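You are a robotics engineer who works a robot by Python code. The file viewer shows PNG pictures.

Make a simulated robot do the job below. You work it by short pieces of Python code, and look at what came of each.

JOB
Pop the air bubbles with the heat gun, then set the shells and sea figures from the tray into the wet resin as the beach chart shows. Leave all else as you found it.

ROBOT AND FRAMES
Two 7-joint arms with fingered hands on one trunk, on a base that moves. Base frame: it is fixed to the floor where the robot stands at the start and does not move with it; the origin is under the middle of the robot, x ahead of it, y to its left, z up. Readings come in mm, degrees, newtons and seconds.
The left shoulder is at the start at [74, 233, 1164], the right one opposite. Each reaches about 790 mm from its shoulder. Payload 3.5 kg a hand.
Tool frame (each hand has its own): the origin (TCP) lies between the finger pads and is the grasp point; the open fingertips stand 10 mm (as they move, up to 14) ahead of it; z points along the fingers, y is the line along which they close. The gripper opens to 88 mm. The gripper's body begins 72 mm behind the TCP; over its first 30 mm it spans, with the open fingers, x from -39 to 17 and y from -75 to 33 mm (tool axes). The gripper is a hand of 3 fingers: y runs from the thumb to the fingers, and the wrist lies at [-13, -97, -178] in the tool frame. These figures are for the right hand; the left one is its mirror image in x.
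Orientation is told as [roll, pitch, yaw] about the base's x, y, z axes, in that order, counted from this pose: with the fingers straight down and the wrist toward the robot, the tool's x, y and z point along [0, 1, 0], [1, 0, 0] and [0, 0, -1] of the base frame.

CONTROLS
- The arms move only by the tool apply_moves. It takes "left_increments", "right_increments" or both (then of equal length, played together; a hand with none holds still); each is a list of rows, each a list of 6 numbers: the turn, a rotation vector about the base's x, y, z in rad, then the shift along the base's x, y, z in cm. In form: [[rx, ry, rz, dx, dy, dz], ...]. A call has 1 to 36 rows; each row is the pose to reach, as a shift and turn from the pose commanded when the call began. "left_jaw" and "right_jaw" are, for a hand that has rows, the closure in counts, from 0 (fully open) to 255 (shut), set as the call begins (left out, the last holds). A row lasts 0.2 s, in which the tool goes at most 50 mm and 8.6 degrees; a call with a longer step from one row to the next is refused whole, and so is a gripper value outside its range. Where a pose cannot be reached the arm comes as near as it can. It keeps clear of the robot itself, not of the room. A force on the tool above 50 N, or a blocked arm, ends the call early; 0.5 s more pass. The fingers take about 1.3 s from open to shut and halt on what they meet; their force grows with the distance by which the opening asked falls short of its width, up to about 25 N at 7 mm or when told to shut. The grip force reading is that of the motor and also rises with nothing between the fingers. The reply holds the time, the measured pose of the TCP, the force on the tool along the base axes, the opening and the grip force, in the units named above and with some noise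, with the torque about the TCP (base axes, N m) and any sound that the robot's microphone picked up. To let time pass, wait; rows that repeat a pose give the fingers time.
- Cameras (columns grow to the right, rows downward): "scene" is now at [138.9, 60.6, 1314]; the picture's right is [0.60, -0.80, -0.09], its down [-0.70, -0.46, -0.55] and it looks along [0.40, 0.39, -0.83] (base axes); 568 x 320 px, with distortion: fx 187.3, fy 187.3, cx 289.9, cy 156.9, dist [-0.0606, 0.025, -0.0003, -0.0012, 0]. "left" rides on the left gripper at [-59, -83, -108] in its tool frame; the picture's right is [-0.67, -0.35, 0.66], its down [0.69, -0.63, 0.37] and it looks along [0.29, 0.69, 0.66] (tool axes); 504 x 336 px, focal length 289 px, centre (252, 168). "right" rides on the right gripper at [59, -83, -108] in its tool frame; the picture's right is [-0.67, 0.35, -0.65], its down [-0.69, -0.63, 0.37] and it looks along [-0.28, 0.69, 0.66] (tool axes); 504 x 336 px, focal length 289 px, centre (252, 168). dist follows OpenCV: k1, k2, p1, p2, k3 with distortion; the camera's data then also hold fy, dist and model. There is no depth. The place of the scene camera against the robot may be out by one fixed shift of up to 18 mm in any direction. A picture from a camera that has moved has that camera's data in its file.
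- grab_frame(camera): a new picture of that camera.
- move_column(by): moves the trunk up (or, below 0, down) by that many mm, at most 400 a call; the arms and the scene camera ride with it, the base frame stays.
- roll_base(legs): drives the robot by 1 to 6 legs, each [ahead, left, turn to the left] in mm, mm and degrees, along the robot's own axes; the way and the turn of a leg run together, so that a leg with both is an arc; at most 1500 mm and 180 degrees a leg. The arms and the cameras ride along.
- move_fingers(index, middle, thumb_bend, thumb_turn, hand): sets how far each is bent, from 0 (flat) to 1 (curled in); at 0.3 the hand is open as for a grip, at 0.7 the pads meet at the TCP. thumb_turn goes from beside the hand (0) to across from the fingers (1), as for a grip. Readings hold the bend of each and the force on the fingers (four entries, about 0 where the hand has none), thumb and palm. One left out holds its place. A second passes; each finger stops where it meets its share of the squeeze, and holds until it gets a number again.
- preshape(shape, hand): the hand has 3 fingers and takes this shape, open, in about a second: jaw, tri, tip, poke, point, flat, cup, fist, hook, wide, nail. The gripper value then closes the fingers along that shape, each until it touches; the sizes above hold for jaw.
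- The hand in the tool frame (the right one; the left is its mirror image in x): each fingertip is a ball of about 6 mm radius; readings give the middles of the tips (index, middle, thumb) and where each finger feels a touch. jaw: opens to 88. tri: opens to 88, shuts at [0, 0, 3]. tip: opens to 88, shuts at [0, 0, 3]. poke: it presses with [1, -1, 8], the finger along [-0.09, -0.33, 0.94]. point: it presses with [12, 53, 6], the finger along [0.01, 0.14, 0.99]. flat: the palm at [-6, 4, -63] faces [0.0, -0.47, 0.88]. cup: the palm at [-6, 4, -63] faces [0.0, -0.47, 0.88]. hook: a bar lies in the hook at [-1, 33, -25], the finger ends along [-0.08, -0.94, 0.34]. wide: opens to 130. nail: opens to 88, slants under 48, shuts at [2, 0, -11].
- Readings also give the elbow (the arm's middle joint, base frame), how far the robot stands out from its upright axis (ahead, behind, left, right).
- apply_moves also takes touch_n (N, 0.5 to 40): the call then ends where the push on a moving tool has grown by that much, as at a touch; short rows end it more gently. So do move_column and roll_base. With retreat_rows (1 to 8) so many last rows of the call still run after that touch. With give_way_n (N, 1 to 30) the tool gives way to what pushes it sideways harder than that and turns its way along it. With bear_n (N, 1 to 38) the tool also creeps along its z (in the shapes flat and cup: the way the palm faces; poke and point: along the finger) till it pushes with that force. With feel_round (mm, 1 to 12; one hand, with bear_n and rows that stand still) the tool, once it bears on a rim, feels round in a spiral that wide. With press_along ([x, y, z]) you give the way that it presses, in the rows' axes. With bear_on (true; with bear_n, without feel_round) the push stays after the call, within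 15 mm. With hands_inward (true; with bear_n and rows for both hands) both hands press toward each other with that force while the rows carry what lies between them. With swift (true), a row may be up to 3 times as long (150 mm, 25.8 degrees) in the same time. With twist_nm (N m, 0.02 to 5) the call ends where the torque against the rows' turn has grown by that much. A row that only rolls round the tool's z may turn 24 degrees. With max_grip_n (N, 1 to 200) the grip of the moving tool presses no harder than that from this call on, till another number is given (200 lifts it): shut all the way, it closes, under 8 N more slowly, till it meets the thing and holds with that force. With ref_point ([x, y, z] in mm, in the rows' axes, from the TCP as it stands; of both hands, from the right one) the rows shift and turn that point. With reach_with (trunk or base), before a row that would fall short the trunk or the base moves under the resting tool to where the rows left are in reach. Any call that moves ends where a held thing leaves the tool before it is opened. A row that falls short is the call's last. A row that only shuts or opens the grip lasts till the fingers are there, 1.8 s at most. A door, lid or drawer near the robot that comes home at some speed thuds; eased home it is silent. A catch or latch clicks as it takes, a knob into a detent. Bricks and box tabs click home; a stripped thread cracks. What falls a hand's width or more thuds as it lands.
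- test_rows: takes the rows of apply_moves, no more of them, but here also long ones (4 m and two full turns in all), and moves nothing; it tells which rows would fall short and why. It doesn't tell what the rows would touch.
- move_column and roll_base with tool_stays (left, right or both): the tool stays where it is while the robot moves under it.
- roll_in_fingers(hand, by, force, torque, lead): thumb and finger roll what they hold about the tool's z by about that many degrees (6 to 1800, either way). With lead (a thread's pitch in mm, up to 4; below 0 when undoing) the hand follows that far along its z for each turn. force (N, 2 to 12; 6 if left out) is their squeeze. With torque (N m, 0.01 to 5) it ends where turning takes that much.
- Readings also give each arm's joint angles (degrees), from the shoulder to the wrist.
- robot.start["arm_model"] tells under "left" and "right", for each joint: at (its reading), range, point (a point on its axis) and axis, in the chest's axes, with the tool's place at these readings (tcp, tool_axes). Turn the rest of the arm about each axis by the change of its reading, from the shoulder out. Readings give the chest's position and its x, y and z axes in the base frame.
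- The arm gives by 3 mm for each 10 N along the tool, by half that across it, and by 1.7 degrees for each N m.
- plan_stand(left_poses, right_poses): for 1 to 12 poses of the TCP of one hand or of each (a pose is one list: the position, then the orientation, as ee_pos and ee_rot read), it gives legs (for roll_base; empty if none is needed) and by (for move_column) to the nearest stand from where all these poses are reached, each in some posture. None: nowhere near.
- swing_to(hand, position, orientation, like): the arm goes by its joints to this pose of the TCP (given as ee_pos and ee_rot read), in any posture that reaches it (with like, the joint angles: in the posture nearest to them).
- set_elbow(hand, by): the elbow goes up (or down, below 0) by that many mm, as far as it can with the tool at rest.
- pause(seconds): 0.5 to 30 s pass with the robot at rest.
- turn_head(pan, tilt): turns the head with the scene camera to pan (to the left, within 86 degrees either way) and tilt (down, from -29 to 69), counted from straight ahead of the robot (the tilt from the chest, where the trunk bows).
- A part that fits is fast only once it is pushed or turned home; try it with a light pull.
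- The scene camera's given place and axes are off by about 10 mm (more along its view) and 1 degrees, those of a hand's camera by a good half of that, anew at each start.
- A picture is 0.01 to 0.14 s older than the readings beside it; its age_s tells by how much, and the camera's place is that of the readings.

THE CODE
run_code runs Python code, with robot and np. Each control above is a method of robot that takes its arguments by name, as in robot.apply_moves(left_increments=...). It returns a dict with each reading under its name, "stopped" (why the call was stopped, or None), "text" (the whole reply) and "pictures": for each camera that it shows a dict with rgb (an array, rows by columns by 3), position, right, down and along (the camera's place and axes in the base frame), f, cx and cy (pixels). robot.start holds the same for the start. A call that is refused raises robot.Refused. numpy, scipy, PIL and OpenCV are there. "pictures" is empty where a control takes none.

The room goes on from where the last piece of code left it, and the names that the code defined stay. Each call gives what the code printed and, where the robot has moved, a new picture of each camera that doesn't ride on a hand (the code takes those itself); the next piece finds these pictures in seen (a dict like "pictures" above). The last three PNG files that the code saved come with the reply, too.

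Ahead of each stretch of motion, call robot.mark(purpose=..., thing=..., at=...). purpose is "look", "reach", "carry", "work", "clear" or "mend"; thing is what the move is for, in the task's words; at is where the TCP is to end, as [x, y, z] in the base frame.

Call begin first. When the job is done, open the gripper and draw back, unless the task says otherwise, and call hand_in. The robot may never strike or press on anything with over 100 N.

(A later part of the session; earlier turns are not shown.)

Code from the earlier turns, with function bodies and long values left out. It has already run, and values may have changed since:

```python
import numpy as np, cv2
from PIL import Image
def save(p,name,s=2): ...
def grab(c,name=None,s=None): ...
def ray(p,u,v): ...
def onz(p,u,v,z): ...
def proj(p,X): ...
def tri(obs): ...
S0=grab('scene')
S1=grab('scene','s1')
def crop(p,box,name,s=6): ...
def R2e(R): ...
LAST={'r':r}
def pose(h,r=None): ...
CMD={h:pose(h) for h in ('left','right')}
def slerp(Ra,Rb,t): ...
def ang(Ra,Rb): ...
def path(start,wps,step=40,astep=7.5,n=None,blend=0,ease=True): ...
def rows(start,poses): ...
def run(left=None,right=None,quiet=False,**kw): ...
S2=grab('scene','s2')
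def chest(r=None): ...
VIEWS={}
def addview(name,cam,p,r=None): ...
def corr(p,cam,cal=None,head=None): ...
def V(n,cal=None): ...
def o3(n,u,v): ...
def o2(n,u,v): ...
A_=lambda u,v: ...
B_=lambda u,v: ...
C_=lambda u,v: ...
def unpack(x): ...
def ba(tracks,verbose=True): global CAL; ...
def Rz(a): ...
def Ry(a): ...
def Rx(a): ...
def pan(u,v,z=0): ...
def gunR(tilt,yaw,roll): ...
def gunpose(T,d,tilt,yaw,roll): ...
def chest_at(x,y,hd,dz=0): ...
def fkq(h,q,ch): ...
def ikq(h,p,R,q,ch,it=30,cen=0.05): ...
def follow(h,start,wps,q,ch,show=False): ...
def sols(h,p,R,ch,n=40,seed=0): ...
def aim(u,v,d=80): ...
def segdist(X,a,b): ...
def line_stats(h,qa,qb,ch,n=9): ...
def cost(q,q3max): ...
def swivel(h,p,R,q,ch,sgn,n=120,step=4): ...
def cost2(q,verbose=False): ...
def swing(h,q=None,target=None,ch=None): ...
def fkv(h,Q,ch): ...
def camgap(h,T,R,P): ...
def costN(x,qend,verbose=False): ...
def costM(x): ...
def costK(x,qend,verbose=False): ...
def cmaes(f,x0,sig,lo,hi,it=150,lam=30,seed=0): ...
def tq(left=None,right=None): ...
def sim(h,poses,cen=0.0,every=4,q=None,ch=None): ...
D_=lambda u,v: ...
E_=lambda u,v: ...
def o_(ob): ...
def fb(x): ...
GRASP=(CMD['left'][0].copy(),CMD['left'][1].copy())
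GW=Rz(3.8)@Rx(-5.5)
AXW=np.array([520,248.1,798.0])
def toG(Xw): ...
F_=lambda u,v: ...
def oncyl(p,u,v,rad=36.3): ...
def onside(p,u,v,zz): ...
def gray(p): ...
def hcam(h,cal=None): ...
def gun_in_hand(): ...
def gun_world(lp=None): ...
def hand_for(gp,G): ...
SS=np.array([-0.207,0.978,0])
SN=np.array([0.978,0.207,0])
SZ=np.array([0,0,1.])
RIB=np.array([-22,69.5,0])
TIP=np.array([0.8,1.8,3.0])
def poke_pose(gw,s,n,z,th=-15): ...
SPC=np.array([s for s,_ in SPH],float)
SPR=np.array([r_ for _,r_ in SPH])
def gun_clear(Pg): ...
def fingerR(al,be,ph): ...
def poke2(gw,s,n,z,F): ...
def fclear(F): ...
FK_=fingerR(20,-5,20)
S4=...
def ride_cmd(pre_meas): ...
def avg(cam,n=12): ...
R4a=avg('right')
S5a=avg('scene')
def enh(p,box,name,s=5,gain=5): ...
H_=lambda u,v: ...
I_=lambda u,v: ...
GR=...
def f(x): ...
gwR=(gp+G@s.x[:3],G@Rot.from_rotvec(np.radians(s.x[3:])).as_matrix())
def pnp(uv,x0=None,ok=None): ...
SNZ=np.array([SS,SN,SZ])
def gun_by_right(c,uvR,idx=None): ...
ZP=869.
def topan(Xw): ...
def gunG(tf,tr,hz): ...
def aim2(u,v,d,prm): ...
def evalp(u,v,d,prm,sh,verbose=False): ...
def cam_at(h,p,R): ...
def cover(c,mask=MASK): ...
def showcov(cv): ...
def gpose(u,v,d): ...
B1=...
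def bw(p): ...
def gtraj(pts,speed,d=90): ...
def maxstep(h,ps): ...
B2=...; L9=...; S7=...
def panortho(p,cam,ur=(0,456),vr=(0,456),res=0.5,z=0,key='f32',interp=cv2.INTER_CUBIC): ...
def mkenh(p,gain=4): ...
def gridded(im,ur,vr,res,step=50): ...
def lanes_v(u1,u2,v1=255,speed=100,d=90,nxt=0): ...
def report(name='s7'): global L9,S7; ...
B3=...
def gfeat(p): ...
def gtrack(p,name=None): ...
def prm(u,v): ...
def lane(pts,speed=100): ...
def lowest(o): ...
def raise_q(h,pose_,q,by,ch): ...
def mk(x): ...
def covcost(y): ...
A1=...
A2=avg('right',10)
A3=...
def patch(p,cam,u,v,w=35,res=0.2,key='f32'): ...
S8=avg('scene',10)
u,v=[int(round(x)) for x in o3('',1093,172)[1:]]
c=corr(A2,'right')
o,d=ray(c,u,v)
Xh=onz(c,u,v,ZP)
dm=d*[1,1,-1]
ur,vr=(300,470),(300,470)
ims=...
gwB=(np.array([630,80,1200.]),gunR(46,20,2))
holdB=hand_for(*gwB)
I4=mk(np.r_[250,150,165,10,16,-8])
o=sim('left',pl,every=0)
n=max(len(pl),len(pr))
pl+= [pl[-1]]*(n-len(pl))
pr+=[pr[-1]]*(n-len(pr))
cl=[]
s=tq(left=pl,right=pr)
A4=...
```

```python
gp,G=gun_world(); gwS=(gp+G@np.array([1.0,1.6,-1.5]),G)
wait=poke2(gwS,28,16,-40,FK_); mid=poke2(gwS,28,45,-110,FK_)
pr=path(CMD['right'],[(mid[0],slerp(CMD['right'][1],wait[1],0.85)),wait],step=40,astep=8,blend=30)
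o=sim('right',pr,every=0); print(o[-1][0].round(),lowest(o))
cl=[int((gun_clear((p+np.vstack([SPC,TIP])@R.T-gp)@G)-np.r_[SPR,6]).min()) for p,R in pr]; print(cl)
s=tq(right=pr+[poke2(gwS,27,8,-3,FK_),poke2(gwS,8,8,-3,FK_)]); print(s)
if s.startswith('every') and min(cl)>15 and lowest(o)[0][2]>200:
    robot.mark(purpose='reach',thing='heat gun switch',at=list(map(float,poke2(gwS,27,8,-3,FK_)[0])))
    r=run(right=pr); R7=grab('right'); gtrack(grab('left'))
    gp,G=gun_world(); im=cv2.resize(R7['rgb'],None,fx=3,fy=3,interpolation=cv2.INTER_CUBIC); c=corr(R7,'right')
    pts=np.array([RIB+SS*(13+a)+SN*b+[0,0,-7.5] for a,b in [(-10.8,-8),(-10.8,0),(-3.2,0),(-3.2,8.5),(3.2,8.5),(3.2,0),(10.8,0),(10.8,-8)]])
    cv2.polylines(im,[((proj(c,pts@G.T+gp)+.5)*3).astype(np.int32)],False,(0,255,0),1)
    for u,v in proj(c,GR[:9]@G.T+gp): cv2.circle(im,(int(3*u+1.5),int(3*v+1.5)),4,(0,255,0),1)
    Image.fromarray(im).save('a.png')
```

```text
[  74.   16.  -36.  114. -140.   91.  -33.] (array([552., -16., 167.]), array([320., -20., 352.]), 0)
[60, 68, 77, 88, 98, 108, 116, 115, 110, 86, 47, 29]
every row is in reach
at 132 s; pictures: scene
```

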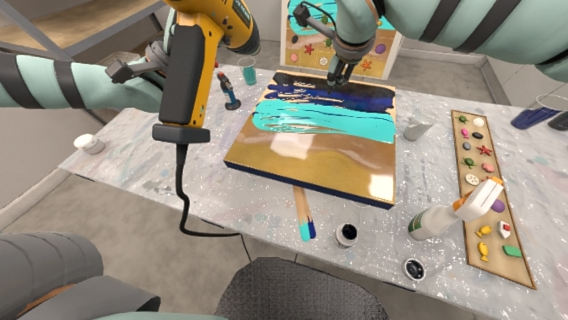

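```python
qn=np.array(LAST['r']['right_joint angles']); chN=chest(); pick=None
for by in (20,30,40,50,60):
    o=sim('right',pr,every=0,q=raise_q('right',CMD['right'],qn,by,chN)); print(by,o[-1][0].round(),lowest(o))
    if pick is None and lowest(o)[0][2]>205 and lowest(o)[2]<2: pick=by
if pick:
    robot.mark(purpose='reach',thing='heat gun switch',at=list(map(float,poke2(gwS,27,8,-3,FK_)[0])))
    r=robot.set_elbow(hand='right',by=pick); LAST['r']=r
    s=tq(right=pr+[poke2(gwS,27,8,-3,FK_),poke2(gwS,8,8,-3,FK_)]); print(s)
    if s.startswith('every'):
        r=run(right=pr); R7=grab('right'); gtrack(grab('left'))
        gp,G=gun_world(); im=cv2.resize(R7['rgb'],None,fx=3,fy=3,interpolation=cv2.INTER_CUBIC); c=corr(R7,'right')
        pts=np.array([RIB+SS*(13+a)+SN*b+[0,0,-7.5] for a,b in [(-10.8,-8),(-10.8,0),(-3.2,0),(-3.2,8.5),(3.2,8.5),(3.2,0),(10.8,0),(10.8,-8)]])
        cv2.polylines(im,[((proj(c,pts@G.T+gp)+.5)*3).astype(np.int32)],False,(0,255,0),1)
        for u,v in proj(c,GR[:9]@G.T+gp): cv2.circle(im,(int(3*u+1.5),int(3*v+1.5)),4,(0,255,0),1)
        Image.fromarray(im).save('a.png')
```

```text
20 [  80.   23.  -43.  115. -131.   79.  -25.] (array([580.,  -6., 205.]), array([320., -20., 352.]), 0)
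30 [  83.   26.  -46.  115. -128.   74.  -21.] (array([590.,  -3., 224.]), array([320., -20., 352.]), 0)
40 [  86.   29.  -50.  115. -124.   68.  -18.] (array([585.,   0., 243.]), array([320., -20., 352.]), 0)
50 [  90.   32.  -54.  115. -120.   62.  -15.] (array([593.,   1., 265.]), array([320., -20., 352.]), 0)
60 [  94.   35.  -59.  115. -116.   56.  -11.] (array([599.,   0., 290.]), array([320., -20., 352.]), 0)
every row is in reach
t 135.8 stopped None
right [564.6, 0.1, 1137.1] [98.9, 76.0, 23.8] F [0.3, -0.2, -0.6] T [-0.01, -0.02, -0.01] w 0.0 g 0.1 ff [0.0, 0.0, 0.0, 0.1, 0.0, 0.0] 
   q [80.8, 25.4, -43.9, 116.1, -129.6, 76.8, -22.5] elb [636.7, -430.7, 1083.7]
  >> left_touch: [[-5.3, 34.7, -12.2], [9.9, 36.2, 4.3], [-0.2, -37.3, -3.9]]
  >> right joints allow a turn about the tool's z of: [190.0, -40.0]
gun in hand [ 0.4  0.5 -6.2] [6.  6.1 5.6] rms 0.41 n 15
at 136 s; pictures: scene, a.png
```

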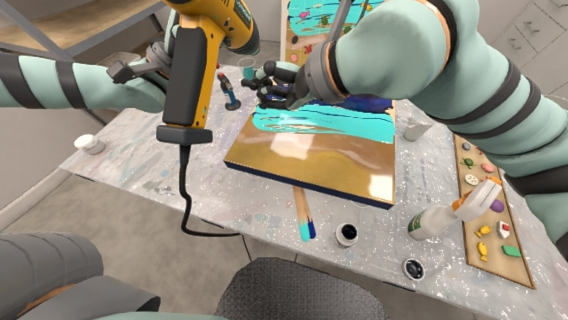

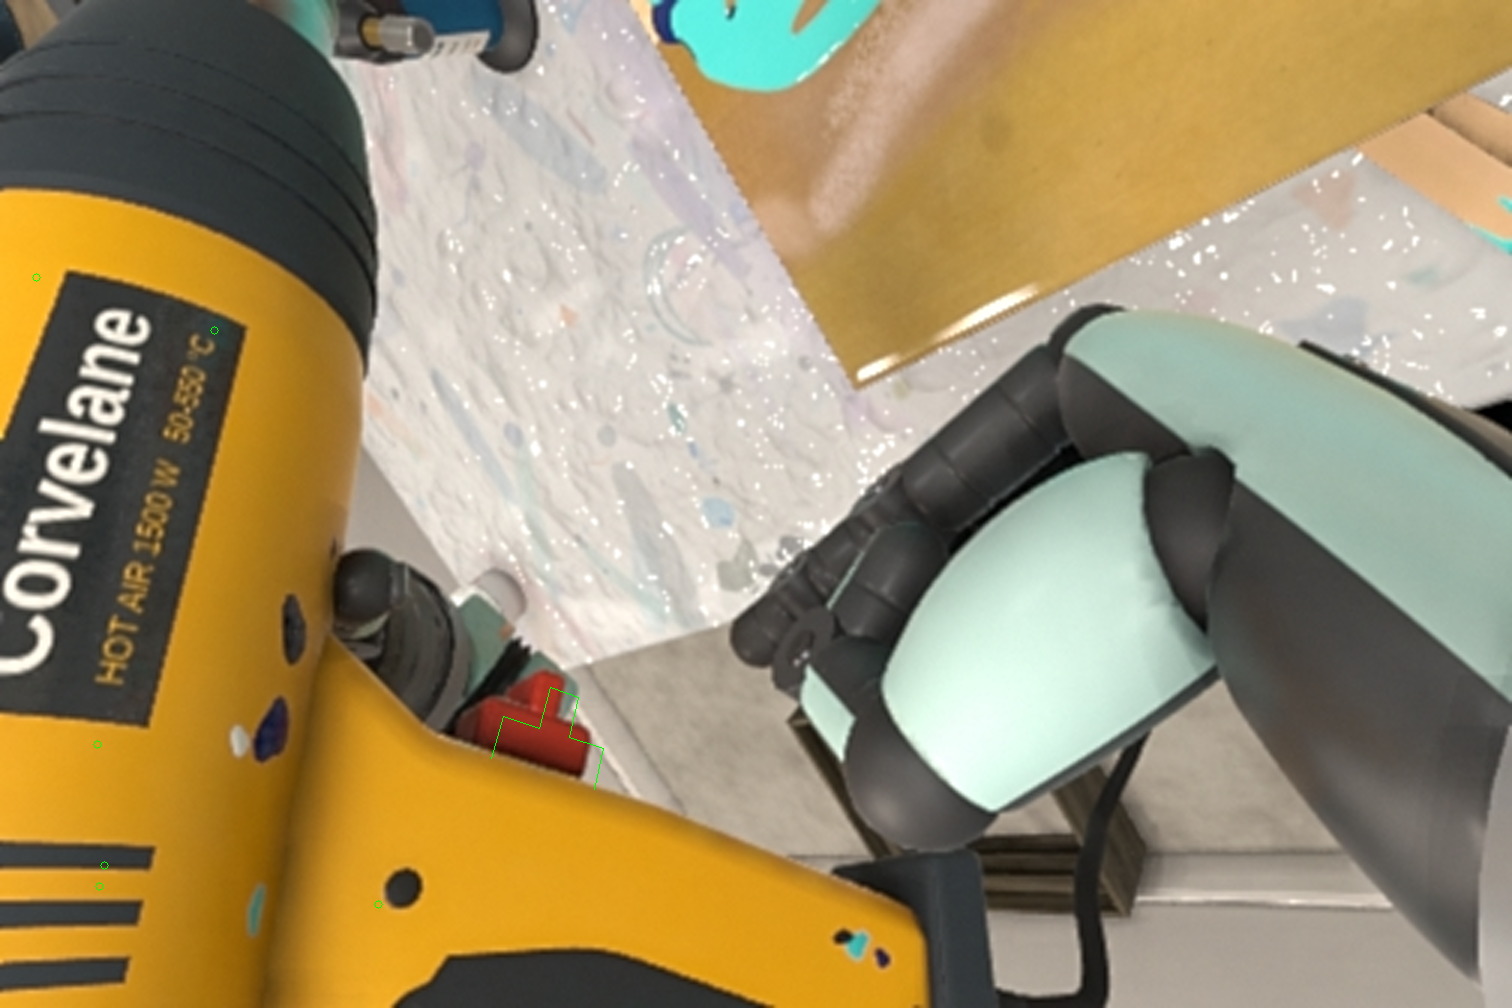

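```python
uvR=np.array([o3('',u,v)[1:] for u,v in [(66,270),(247,327),(150,727),(403,888),(154,847),(150,869)]])
g2=gun_by_right(c,uvR,[0,1,3,4,5,6])
def onslider(c,g,u,v,z):
    o,d=ray(c,*o3('',u,v)[1:]); o=(o-g[0])@g[1]; d=d@g[1]; return (SNZ@(o+d*(z-o[2])/d[2]-RIB)).round(1)
for u,v in [(541,672),(565,678),(586,724),(590,740),(583,775),(500,699),(558,712)]: print((u,v),onslider(c,g2,u,v,-7.5))
tp,tR=pose('right'); o,d=ray(c,*H_(765,632)[1:]); tipv=o+d*np.linalg.norm(tp+tR@TIP-o)
print('tip',SNZ@(g2[1].T@(tipv-g2[0])-RIB),'kin',SNZ@(g2[1].T@(tp+tR@TIP-g2[0])-RIB))
# the same reading on the picture taken before switching on
g0=gwR; print('at 0:',[onslider(V('R4'),g0,u,v,-7.5).tolist() for u,v in [(645,746),(668,748),(699,795)]])
save(L9,'a.png',2)
```

```text
[ 1.2  2.1 -1.7  2.9 -0.7 -0.9] 2.7
(541, 672) [ 6.   8.6 -7.5]
(565, 678) [11.3  9.2 -7.5]
(586, 724) [18.1  1.4 -7.5]
(590, 740) [19.6 -1.4 -7.5]
(583, 775) [19.6 -8.6 -7.5]
(500, 699) [-0.9  0.6 -7.5]
(558, 712) [11.5  1.9 -7.5]
tip [ 27.06981789  10.70676434 -52.26630579] kin [ 25.58976086  10.59361577 -51.04968705]
at 0: [[-4.0, 7.9, -7.5], [1.9, 9.0, -7.5], [10.2, -0.1, -7.5]]
at 136 s; pictures: a.png
```

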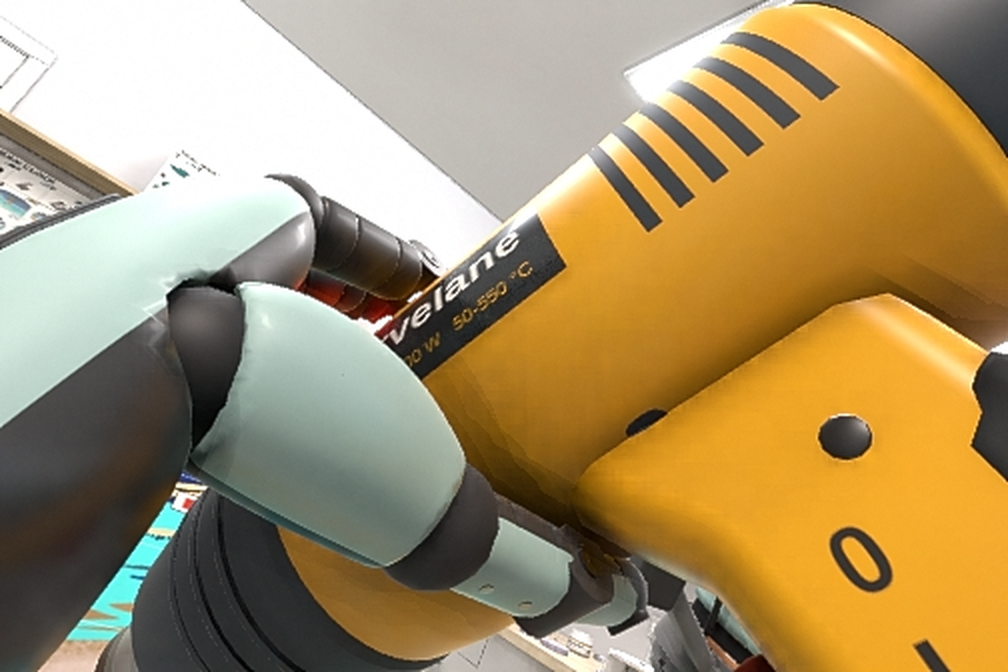

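```python
import inspect
L8=avg('left',6); R8=avg('right',6)
save(L8,'L8.png',2); save(R8,'R8.png',2)
gtrack(L8)
p,R=pose('right'); tip=p+R@TIP
for nm,g in (('g2',g2),('left',gun_world())):
    d=g[1].T@(tip-g[0])-RIB
    print(nm,np.round([d@SS,d@SN,d@SZ],1))
print(CMD['right'][0],p, ang(CMD['right'][1],g2[1]@FK_))
print(LAST['r']['text'])
```

```text
gun in hand [ 0.7  0.5 -6.3] [6.  6.5 5.9] rms 0.49 n 15
g2 [ 25.6  10.6 -51. ]
left [ 29.7  13.7 -48.1]
[ 562.24892828    5.25028357 1137.05582421] [5.6460e+02 1.0000e-01 1.1371e+03] 3.8420275360914977
t: 135.8
left_ee_pos: [628.0, 68.0, 1199.8]
left_ee_rot: [-100.4, -39.4, 25.4]
left_wrist_force: [-0.5, -0.1, -7.8]
left_torque: [0.17, -0.47, -0.03]
left_width: 76.8
left_grasp_force: 24.7
left_shape: jaw
left_bend: [0.35, 0.4, 0.36, 0.99]
left_finger forces: [12.3, 11.9, 0.0, 0.0, 33.8, 0.0]
left_fingertips: [[-4.0, 41.9, 4.8], [10.1, 39.8, 4.8], [1.1, -41.4, 3.0]]
left_touch: [[-5.3, 34.7, -12.2], [9.9, 36.2, 4.3], [-0.2, -37.3, -3.9]]
left_joint angles: [104.3, 102.2, -114.9, 125.2, 63.2, 67.6, 53.5]
left_elbow: [271.1, 298.0, 1232.6]
right_ee_pos: [564.6, 0.1, 1137.1]
right_ee_rot: [98.9, 76.0, 23.8]
right_wrist_force: [0.3, -0.2, -0.6]
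right_torque: [-0.01, -0.02, -0.01]
right_width: 0.0
right_grasp_force: 0.1
right_shape: poke
right_bend: [0.71, 0.93, 1.0, 1.0]
right_finger forces: [0.0, 0.0, 0.0, 0.1, 0.0, 0.0]
right_fingertips: [[2.3, -1.4, 1.9], [-7.3, -2.3, -38.7], [5.6, -2.5, -35.2]]
right_joint angles: [80.8, 25.4, -43.9, 116.1, -129.6, 76.8, -22.5]
right_elbow: [636.7, -430.7, 1083.7]
right joints allow a turn about the tool's z of: [190.0, -40.0]
trunk travel left (down, up): [-217.0, 238.0]
robot x, y, heading: [223.8, -238.5, 10.8]
stands out: [504.0, 252.0, 594.0, 334.0]
chest position: [243.0, -231.9, 1139.4]
chest axes: [[0.9707, 0.1852, -0.1531], [-0.1876, 0.9822, -0.0014], [0.1501, 0.0301, 0.9882]]
head pan, tilt: [17.9, 47.9]
at 136 s; pictures: L8.png, R8.png
```

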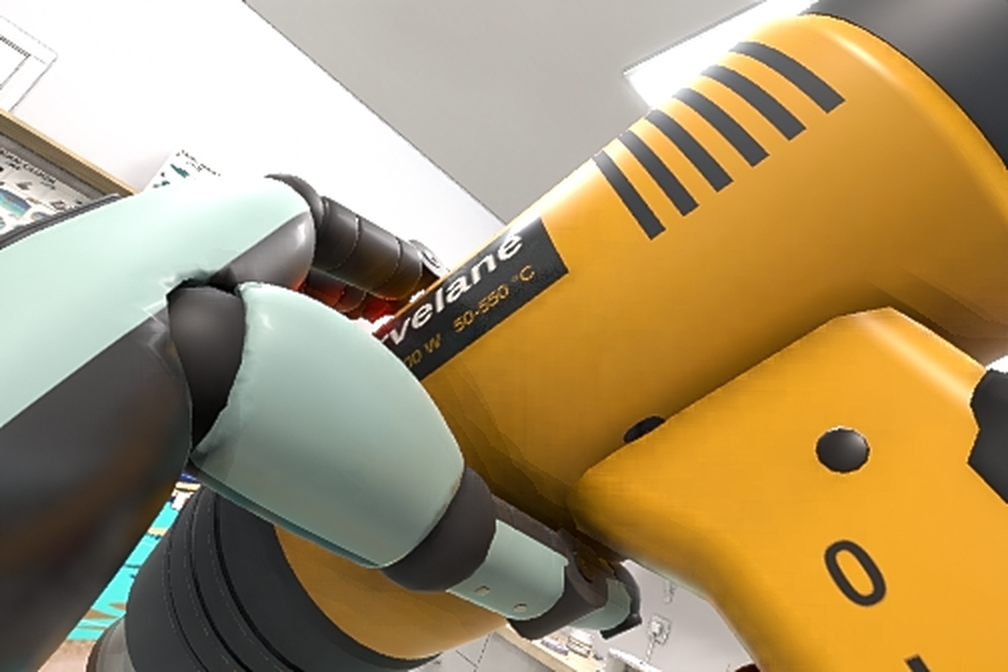

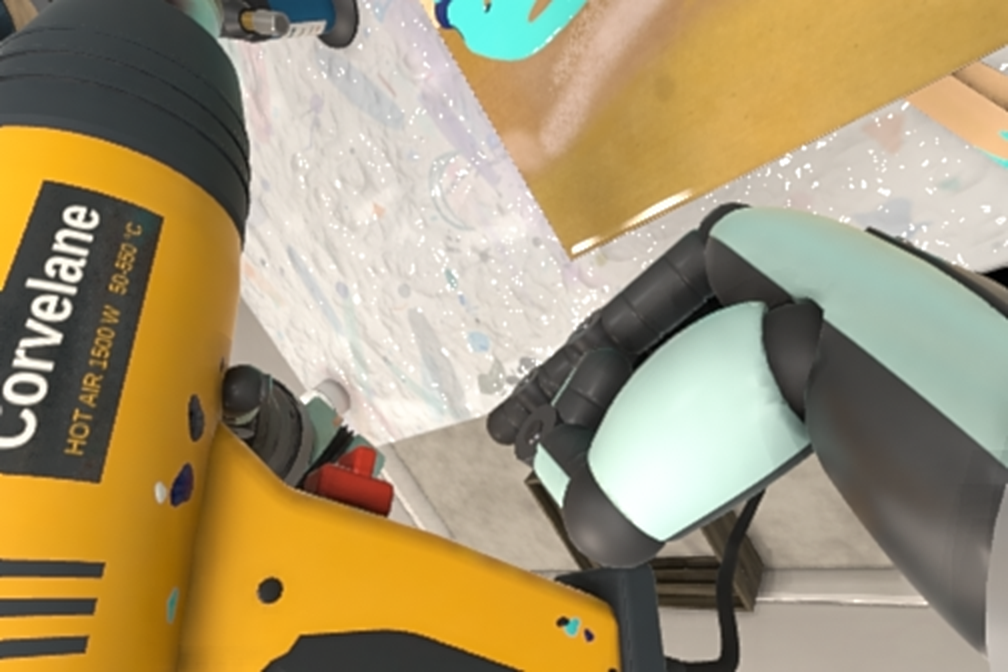

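```python
print([ (j['range']) for j in robot.start['arm_model']['right']['joints']] if 'joints' in robot.start['arm_model']['right'] else robot.start['arm_model']['right'].keys())
print(ang(CMD['right'][1],R), R2e(CMD['right'][1]), R2e(g2[1]@FK_))
A=poke2(g2,23,8.5,-3,FK_); B=poke2(g2,6.5,8.5,-3,FK_)
print(A[0],B[0])
ps=path(CMD['right'],[A],step=18)+path(A,[B],step=4,ease=False)
print(tq(right=ps))
o=sim('right',ps,every=1)
print(robot.test_rows(right_increments=rows(CMD['right'],ps))['text'])
```

```text
dict_keys(['at', 'range', 'point', 'axis', 'slides', 'tcp', 'tool_axes'])
0.2502313402671377 [98.40745765 75.78621507 23.37232102] [109.38621543  73.85275421  32.29394834]
[ 551.46283672   46.0417424  1142.67388667] [ 564.63134663   49.53809694 1151.97088945]
every row is in reach
0 [ 560.   12. 1138.] [  82.   24.  -45.  114. -131.   75.  -22.] 0 elb [ 638. -418. 1085.] wr [ 572. -173. 1221.]
1 [ 557.   26. 1140.] [  83.   22.  -47.  113. -132.   73.  -19.] 0 elb [ 637. -407. 1088.] wr [ 567. -161. 1219.]
2 [ 553.   39. 1142.] [  84.   21.  -48.  111. -134.   71.  -17.] 0 elb [ 636. -397. 1092.] wr [ 561. -149. 1217.]
3 [ 551.   46. 1143.] [  85.   20.  -49.  110. -134.   70.  -15.] 0 elb [ 635. -391. 1094.] wr [ 558. -143. 1216.]
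4 [ 554.   47. 1145.] [  85.   20.  -48.  110. -134.   70.  -16.] 0 elb [ 635. -391. 1094.] wr [ 561. -142. 1218.]
5 [ 557.   47. 1146.] [  85.   19.  -48.  109. -134.   70.  -17.] 0 elb [ 635. -390. 1094.] wr [ 564. -142. 1220.]
6 [ 559.   48. 1148.] [  85.   19.  -48.  109. -133.   70.  -18.] 0 elb [ 635. -389. 1095.] wr [ 566. -141. 1221.]
7 [ 562.   49. 1150.] [  85.   19.  -47.  108. -133.   71.  -18.] 0 elb [ 635. -389. 1095.] wr [ 569. -140. 1223.]
8 [ 565.   50. 1152.] [  85.   19.  -47.  107. -133.   71.  -19.] 0 elb [ 635. -388. 1095.] wr [ 572. -140. 1225.]
every row is in reach
right fingertips at the last pose, as now bent (base frame): [[565.0, 48.0, 1154.0], [566.0, 6.0, 1150.0], [577.0, 12.0, 1153.0]]
at 136 s; pictures: scene
```

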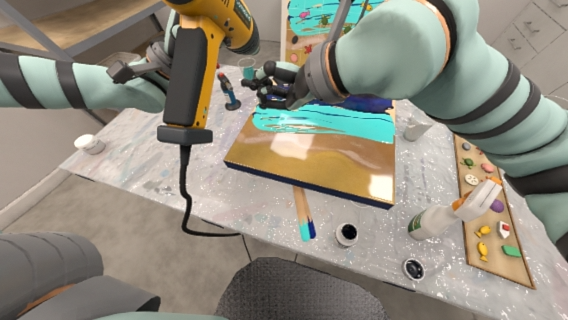

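```python
print(B[0]+B[1]@np.array([2.3,-1.4,1.9]))
t=robot.test_rows(right_increments=[[0,0,0,0,0,0]])['text']; print(t)
print(p+R@np.array([2.3,-1.4,1.9]), CMD['right'][0]+CMD['right'][1]@np.array([2.3,-1.4,1.9]))
print(robot.start['arm_model']['right']['range'])
```

```text
[ 566.02622849   51.63672705 1154.09436461]
every row is in reach
right fingertips at the last pose, as now bent (base frame): [[563.0, 3.0, 1139.0], [565.0, -39.0, 1137.0], [575.0, -32.0, 1140.0]]
[ 565.9544781     2.36008118 1139.07924788] [ 563.59293026    7.51228169 1139.03978834]
[[-66.0, 170.0], [-23.0, 147.0], [-147.0, 147.0], [2.0, 144.0], [-164.0, 164.0], [-164.0, 164.0], [-172.0, 172.0]]
at 136 s; pictures: scene
```

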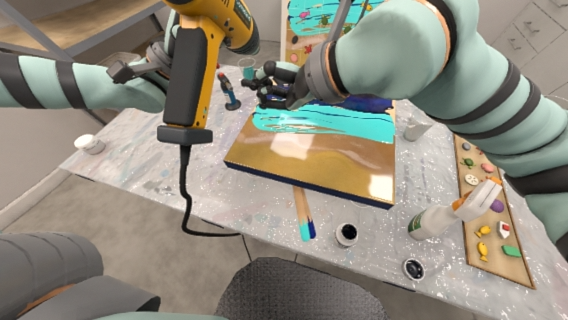

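```python
CMD['right']=(np.array([563.5,0.5,1137.1]),CMD['right'][1])
A=poke2(g2,23.5,9,-3,FK_)
robot.mark(purpose='reach',thing='heat gun switch',at=A[0].round().tolist())
r=run(right=path(CMD['right'],[A],step=20))
R9=avg('right',4); save(R9,'R9.png',2)
p,R=pose('right'); d=g2[1].T@(p+R@TIP-g2[0])-RIB; print(np.round([d@SS,d@SN,d@SZ],1))
```

```text
t 137.1 stopped None
right [551.0, 46.6, 1143.5] [110.0, 74.0, 32.8] F [0.6, 0.3, -0.5] T [-0.02, 0.04, 0.0] w 0.0 g 0.0 ff [0.1, 0.0, 0.0, 0.1, 0.0, 0.0] 
   q [83.3, 17.9, -46.7, 111.2, -137.0, 73.3, -17.0] elb [631.2, -385.2, 1083.6]
  >> left_touch: [[-5.1, 35.2, -12.3], [10.1, 35.2, 3.3], [-0.1, -38.1, -4.4]]
  >> right joints allow a turn about the tool's z of: [150.0, -30.0]
[22.8  7.7 -2.3]
at 137 s; pictures: scene, R9.png
```

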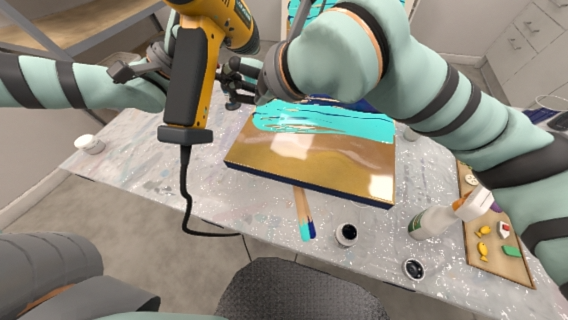

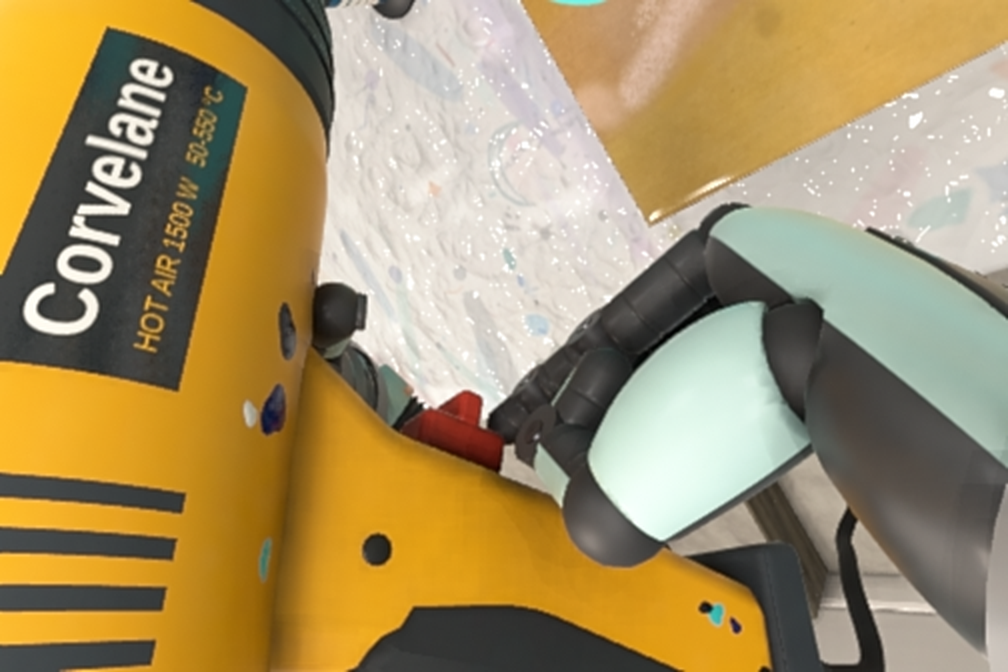

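```python
B=poke2(g2,7.0,9.7,-3,FK_)
robot.mark(purpose='work',thing='heat gun switch (off)',at=B[0].round().tolist())
ps=path(CMD['right'],[B],n=5,ease=False)
r=run(right=ps,touch_n=9)
print(r['text'][:300])
R10=avg('right',4); save(R10,'R10.png',2); L10=avg('left',4); save(L10,'L10.png',2)
p,R=pose('right'); d=g2[1].T@(p+R@TIP-g2[0])-RIB; print(np.round([d@SS,d@SN,d@SZ],1))
```

```text
t 138.6 stopped None
right [563.2, 50.1, 1150.1] [110.0, 74.0, 32.7] F [0.1, -0.1, 0.0] T [-0.02, 0.03, 0.02] w 0.0 g 0.1 ff [0.2, 0.0, 0.1, 0.0, 0.0, 0.0] 
   q [84.3, 18.1, -45.7, 108.4, -134.5, 72.8, -19.3] elb [634.4, -384.7, 1092.4]
  >> left_touch: [[-5.4, 34.7, -11.3], [9.4, 35.9, 5.1], [-0.1, -37.9, -3.7]]
  >> right joints allow a turn about the tool's z of: [150.0, -30.0]
  >> heard: click
t: 138.6
left_ee_pos: [626.8, 69.1, 1200.0]
left_ee_rot: [-100.3, -39.5, 25.6]
left_wrist_force: [-0.7, -0.2, -7.3]
left_torque: [0.17, -0.44, -0.04]
left_width: 76.9
left_grasp_force: 24.8
left_shape: jaw
left_bend: [0.35, 0.4, 0.36, 0.99]
left_finger forces: [12.7, 12.0, 0.0, 0.0, 34.2, 0.1]
left_
[ 8.6  9.4 -2.1]
at 139 s; pictures: scene, R10.png, L10.png
```

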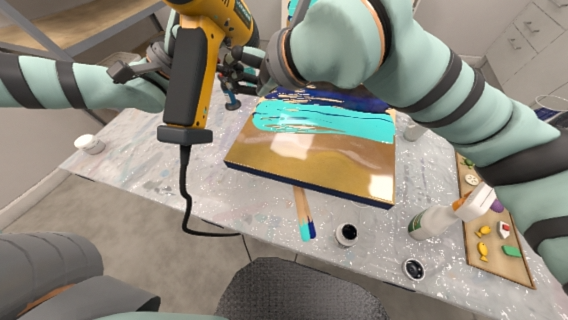

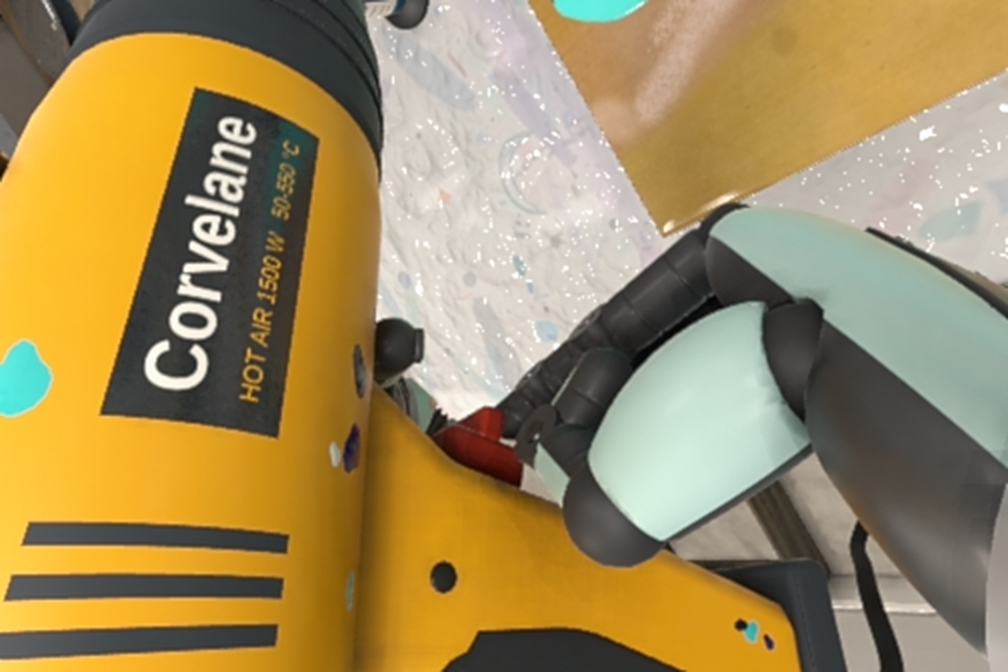

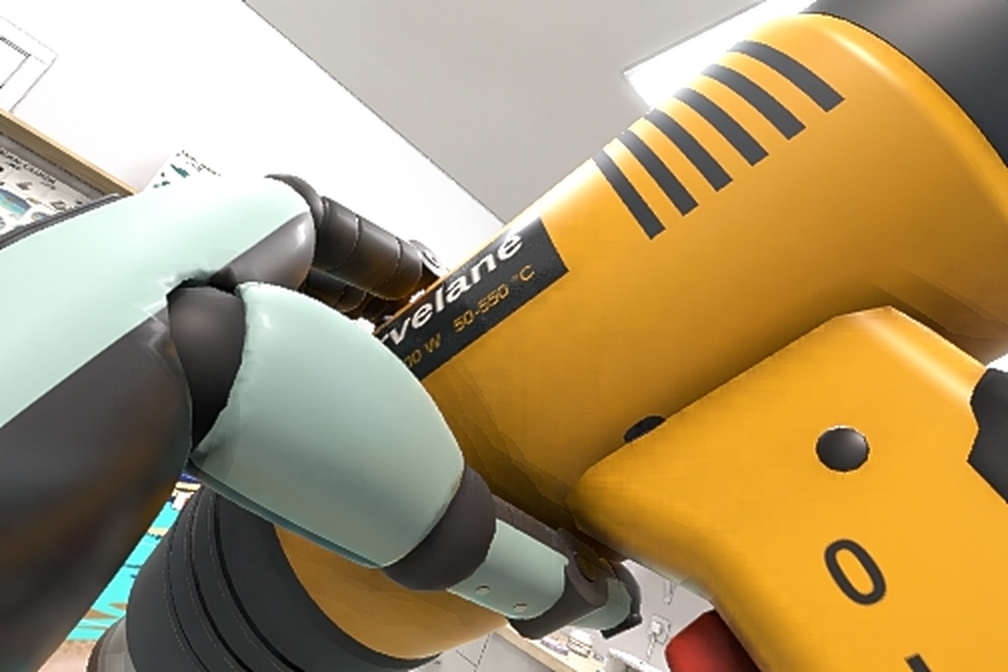

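```python
save(A4,'A4.png',2); save(B1,'B1.png',2); crop(S2,(250,0,480,200),'S2c.png',5)
```

```text
at 139 s; pictures: A4.png, B1.png, S2c.png
```

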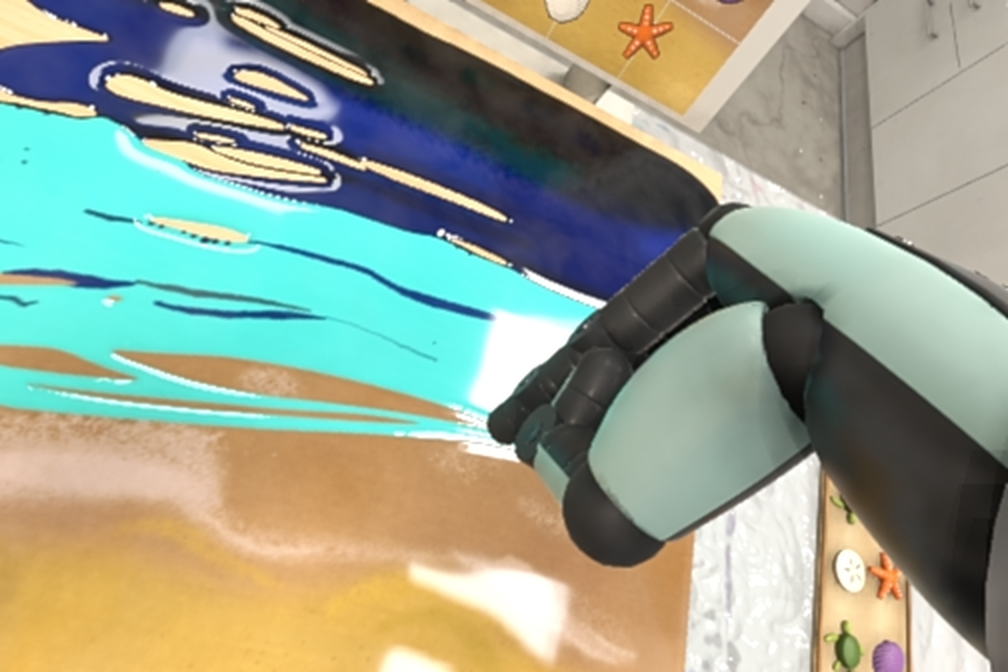

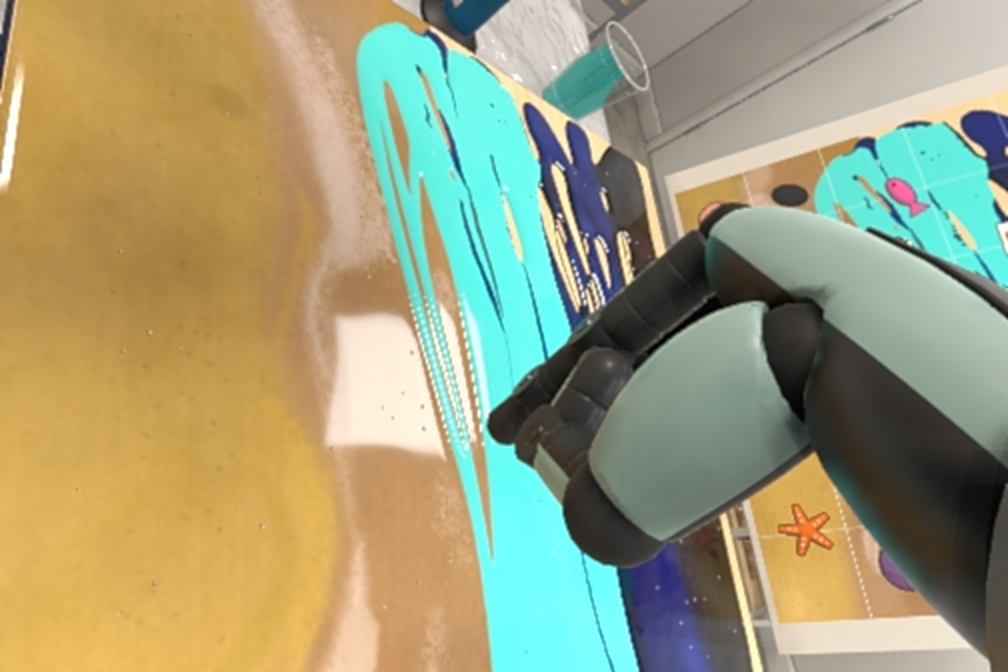

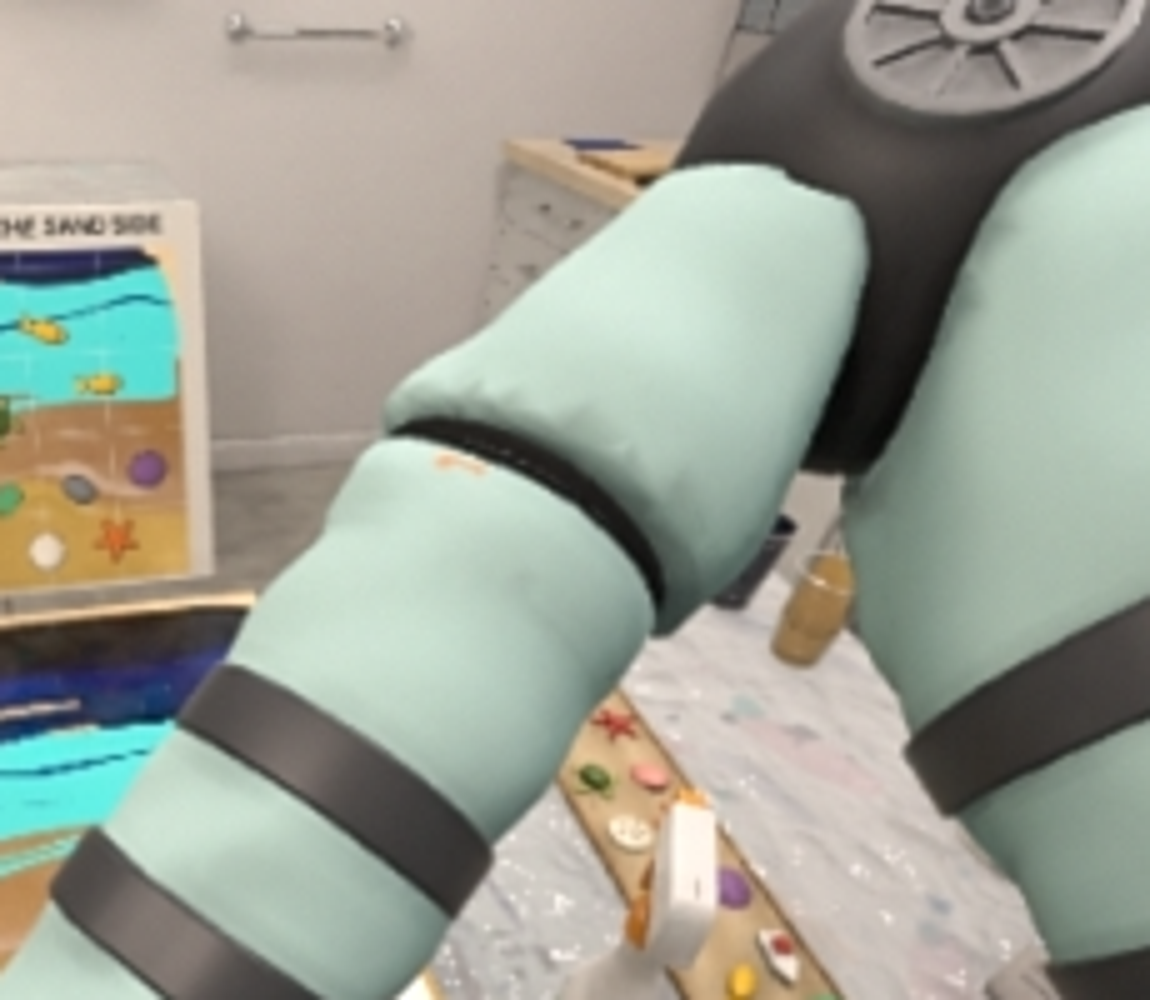

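```python
print(SPC.round(),SPR)
print(AXW,GW,GRASP)
save(S0,'S0.png',2); save(S4,'S4.png',2)
```

```text
[[   2.    7.  -12.]
 [   4.   16.  -30.]
 [   5.   24.  -48.]
 [   6.   22.  -65.]
 [  -9.   12.  -26.]
 [  -9.   -2.  -28.]
 [  12.  -20.  -25.]
 [  12.  -35.  -48.]
 [   5.  -30.  -75.]
 [  59.  -83. -108.]
 [   0.  -20. -100.]] [ 7  8  8 11  9  8 10 14 22 28 35]
[520.  248.1 798. ] [[ 0.99780147 -0.06596879 -0.00635207]
 [ 0.0662739   0.99320779  0.09563503]
 [ 0.         -0.09584575  0.9953962 ]] (array([520.8, 247.6, 786.8]), array([[ 0.99792489,  0.06423521,  0.00444345],
       [ 0.06436528, -0.99332141, -0.09575846],
       [-0.00173729,  0.09584575, -0.99539468]]))
at 139 s; pictures: S0.png, S4.png
```

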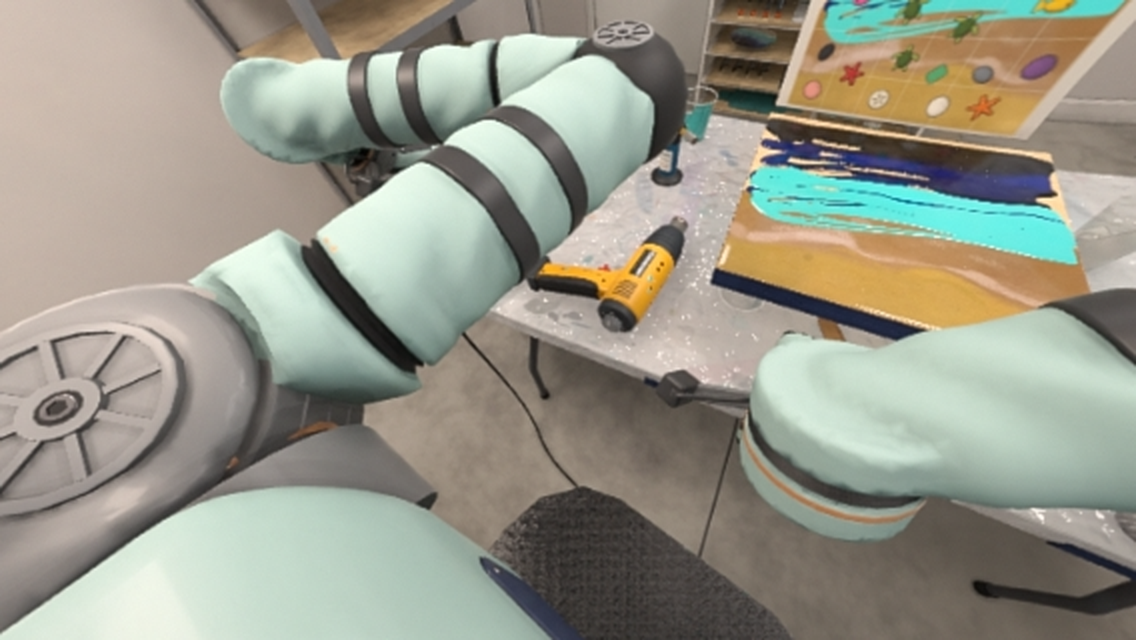

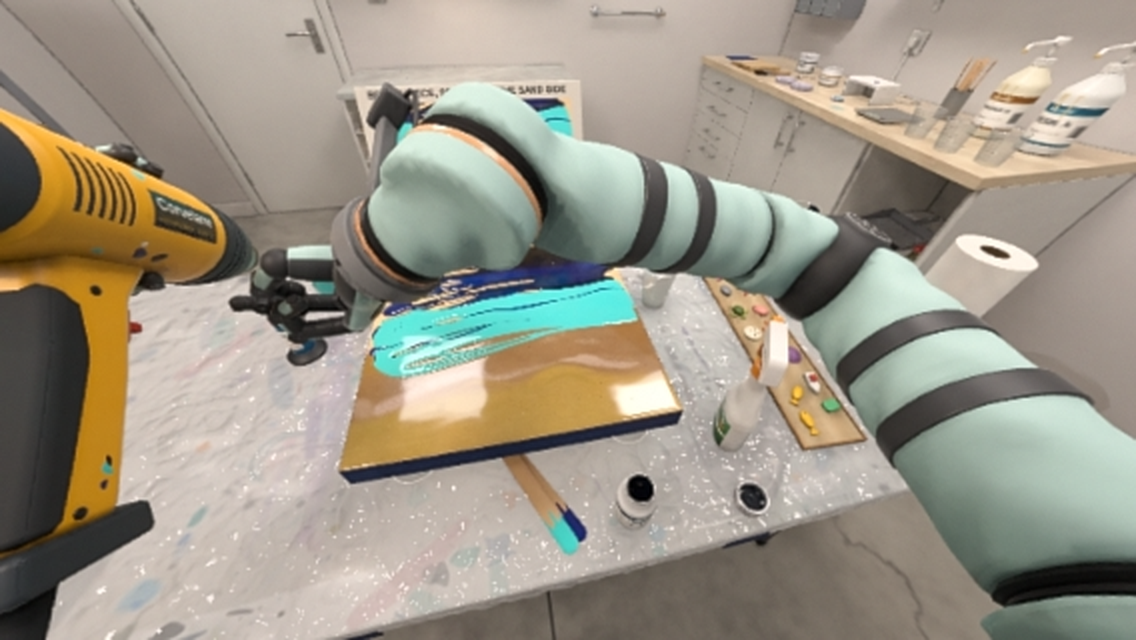

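```python
gtrack(L10)
H0=hand_for(AXW,GW); print(H0[0].round(1),R2e(H0[1]).round(1))
H1=(H0[0]+[0,0,130],H0[1])
Hm=(np.array([560,215,1080.]),slerp(CMD['left'][1],H0[1],0.6))
psL=path(CMD['left'],[Hm,H1],step=40,blend=40)
o=sim('left',psL,every=2)
t,Q=gun_in_hand()
for p_,R_ in psL[::2]+[psL[-1]]:
    gp,G=p_+R_@t,R_@Q
    print('nozzle',(gp+142*G[:,0]).round(),'rear',(gp-125*G[:,0]).round(),'foot',(gp+G@[-112,235,0]).round())
print(tq(left=psL+[H0]))
# chart corners from A4/B1/S2
save(S1,'S1.png',2)
```

```text
gun in hand [ 0.5  0.8 -6.3] [5.6 6.4 5.9] rms 0.45 n 15
[518.8 247.5 791.7] [ -7.3 -10.7 -79.9]
1 [ 619.   99. 1180.] [ 102.  103. -115.  115.   44.   72.   65.] 0 elb [ 265.  300. 1232.] wr [ 518.  257. 1103.]
3 [ 602.  133. 1151.] [ 101.  103. -115.  104.   22.   82.   70.] 0 elb [ 265.  300. 1231.] wr [ 523.  314. 1106.]
5 [ 585.  166. 1122.] [ 100.  102. -115.   93.    3.   94.   67.] 0 elb [ 272.  300. 1229.] wr [ 529.  361. 1115.]
7 [ 568.  200. 1093.] [ 100.  100. -115.   83.  -14.  105.   60.] 0 elb [ 282.  300. 1228.] wr [ 533.  397. 1126.]
9 [ 552.  221. 1049.] [  98.   98. -115.   79.  -28.  110.   51.] 0 elb [ 291.  300. 1225.] wr [ 536.  410. 1123.]
11 [537. 233. 992.] [  96.   97. -115.   81.  -38.  105.   45.] 0 elb [ 295.  300. 1222.] wr [ 536.  402. 1105.]
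13 [522. 245. 936.] [  94.   97. -116.   85.  -45.   94.   43.] 0 elb [ 294.  301. 1218.] wr [ 533.  385. 1082.]
14 [519. 248. 922.] [  94.   97. -116.   87.  -47.   90.   43.] 0 elb [ 293.  301. 1217.] wr [ 531.  379. 1075.]
nozzle [ 725.  124. 1098.] rear [ 540.   57. 1279.] foot [ 394.   21. 1097.]
nozzle [ 717.  166. 1084.] rear [ 516.   84. 1239.] foot [ 379.  104. 1049.]
nozzle [ 709.  203. 1072.] rear [ 492.  114. 1198.] foot [ 369.  189. 1011.]
nozzle [ 701.  235. 1060.] rear [ 468.  147. 1156.] foot [365. 274. 986.]
nozzle [ 692.  259. 1044.] rear [ 445.  181. 1110.] foot [367. 351. 967.]
nozzle [ 683.  263. 1006.] rear [ 426.  201. 1044.] foot [374. 406. 939.]
nozzle [671. 261. 963.] rear [408. 222. 977.] foot [384. 449. 917.]
nozzle [662. 258. 928.] rear [395. 240. 928.] foot [393. 474. 905.]
nozzle [662. 258. 928.] rear [395. 240. 928.] foot [393. 474. 905.]
every row is in reach
at 139 s; pictures: scene, S1.png
```

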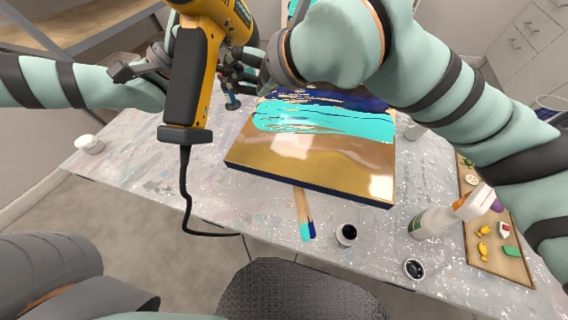

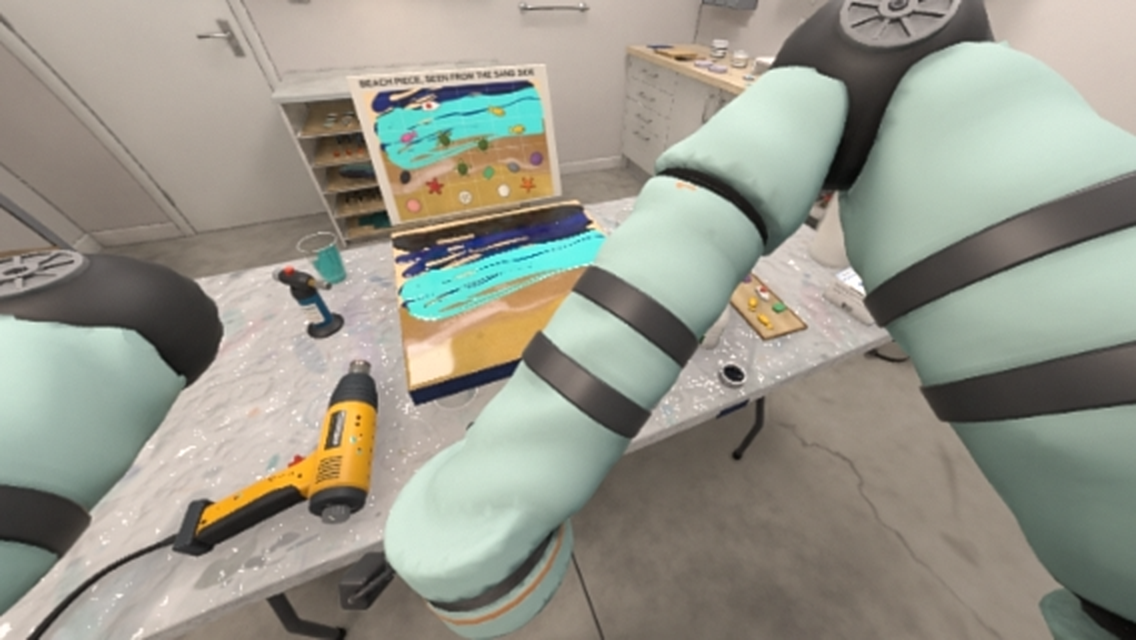

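```python
print({k:(v['cam'],v['head']) for k,v in VIEWS.items()})
cS0=corr(S0,'scene',head=0); cS1=corr(S1,'scene',head=0); cS4=corr(S4,'scene',head=10.8); cB1=corr(B1,'right'); cA4=corr(A4,'right')
print(S4['position'],S1['position'])
h=lambda *a:[x/2-0.25 for x in a]
BL=tri([(cS1,*h(392,222)),(cS0,*h(777,104)),(cB1,*h(666,177))]); BR=tri([(cS1,*h(560,196)),(cS0,*h(1027,139)),(cB1,*h(780,654)),(cA4,*h(700,132))])
TL=tri([(cS1,*h(350,76)),(cS4,*h(355,85))]); TR_=tri([(cS1,*h(545,65)),(cS4,*h(580,80))])
for x in (BL,BR,TL,TR_): print(x[0].round(),topan(x[0]).round(),x[1])
```

```text
{'L0': ('left', -0.3), 'R0': ('right', -0.3), 'S0': ('scene', -0.3), 'S1': ('scene', -0.3), 'L1': ('left', 11.0), 'R1': ('right', 11.0), 'S2': ('scene', 11.0), 'R2': ('right', 11.0), 'L2': ('left', 11.0), 'S3': ('scene', 11.0), 'L3': ('left', 11.0), 'R3': ('right', 11.0), 'R4': ('right', 10.8), 'S5': ('scene', 10.8), 'R5': ('right', 10.8), 'A1': ('right', 10.8), 'A2': ('right', 10.8), 'A3': ('right', 10.8), 'A4': ('right', 10.8)}
[ 333.3 -136.4 1334.3] [ 176.   -22.8 1335.2]
[1008.  223.  878.] [  6. 479.   9.] [4.8, 1.6, 3.2]
[1080. -186.  877.] [421. 475.   8.] [3.8, 0.9, 2.0, 1.7]
[1087.  229. 1163.] [ 14. 558. 294.] [1.6, 1.6]
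[1196. -170. 1153.] [426. 591. 284.] [1.4, 1.4]
at 139 s; pictures: none, as the robot has not moved
```

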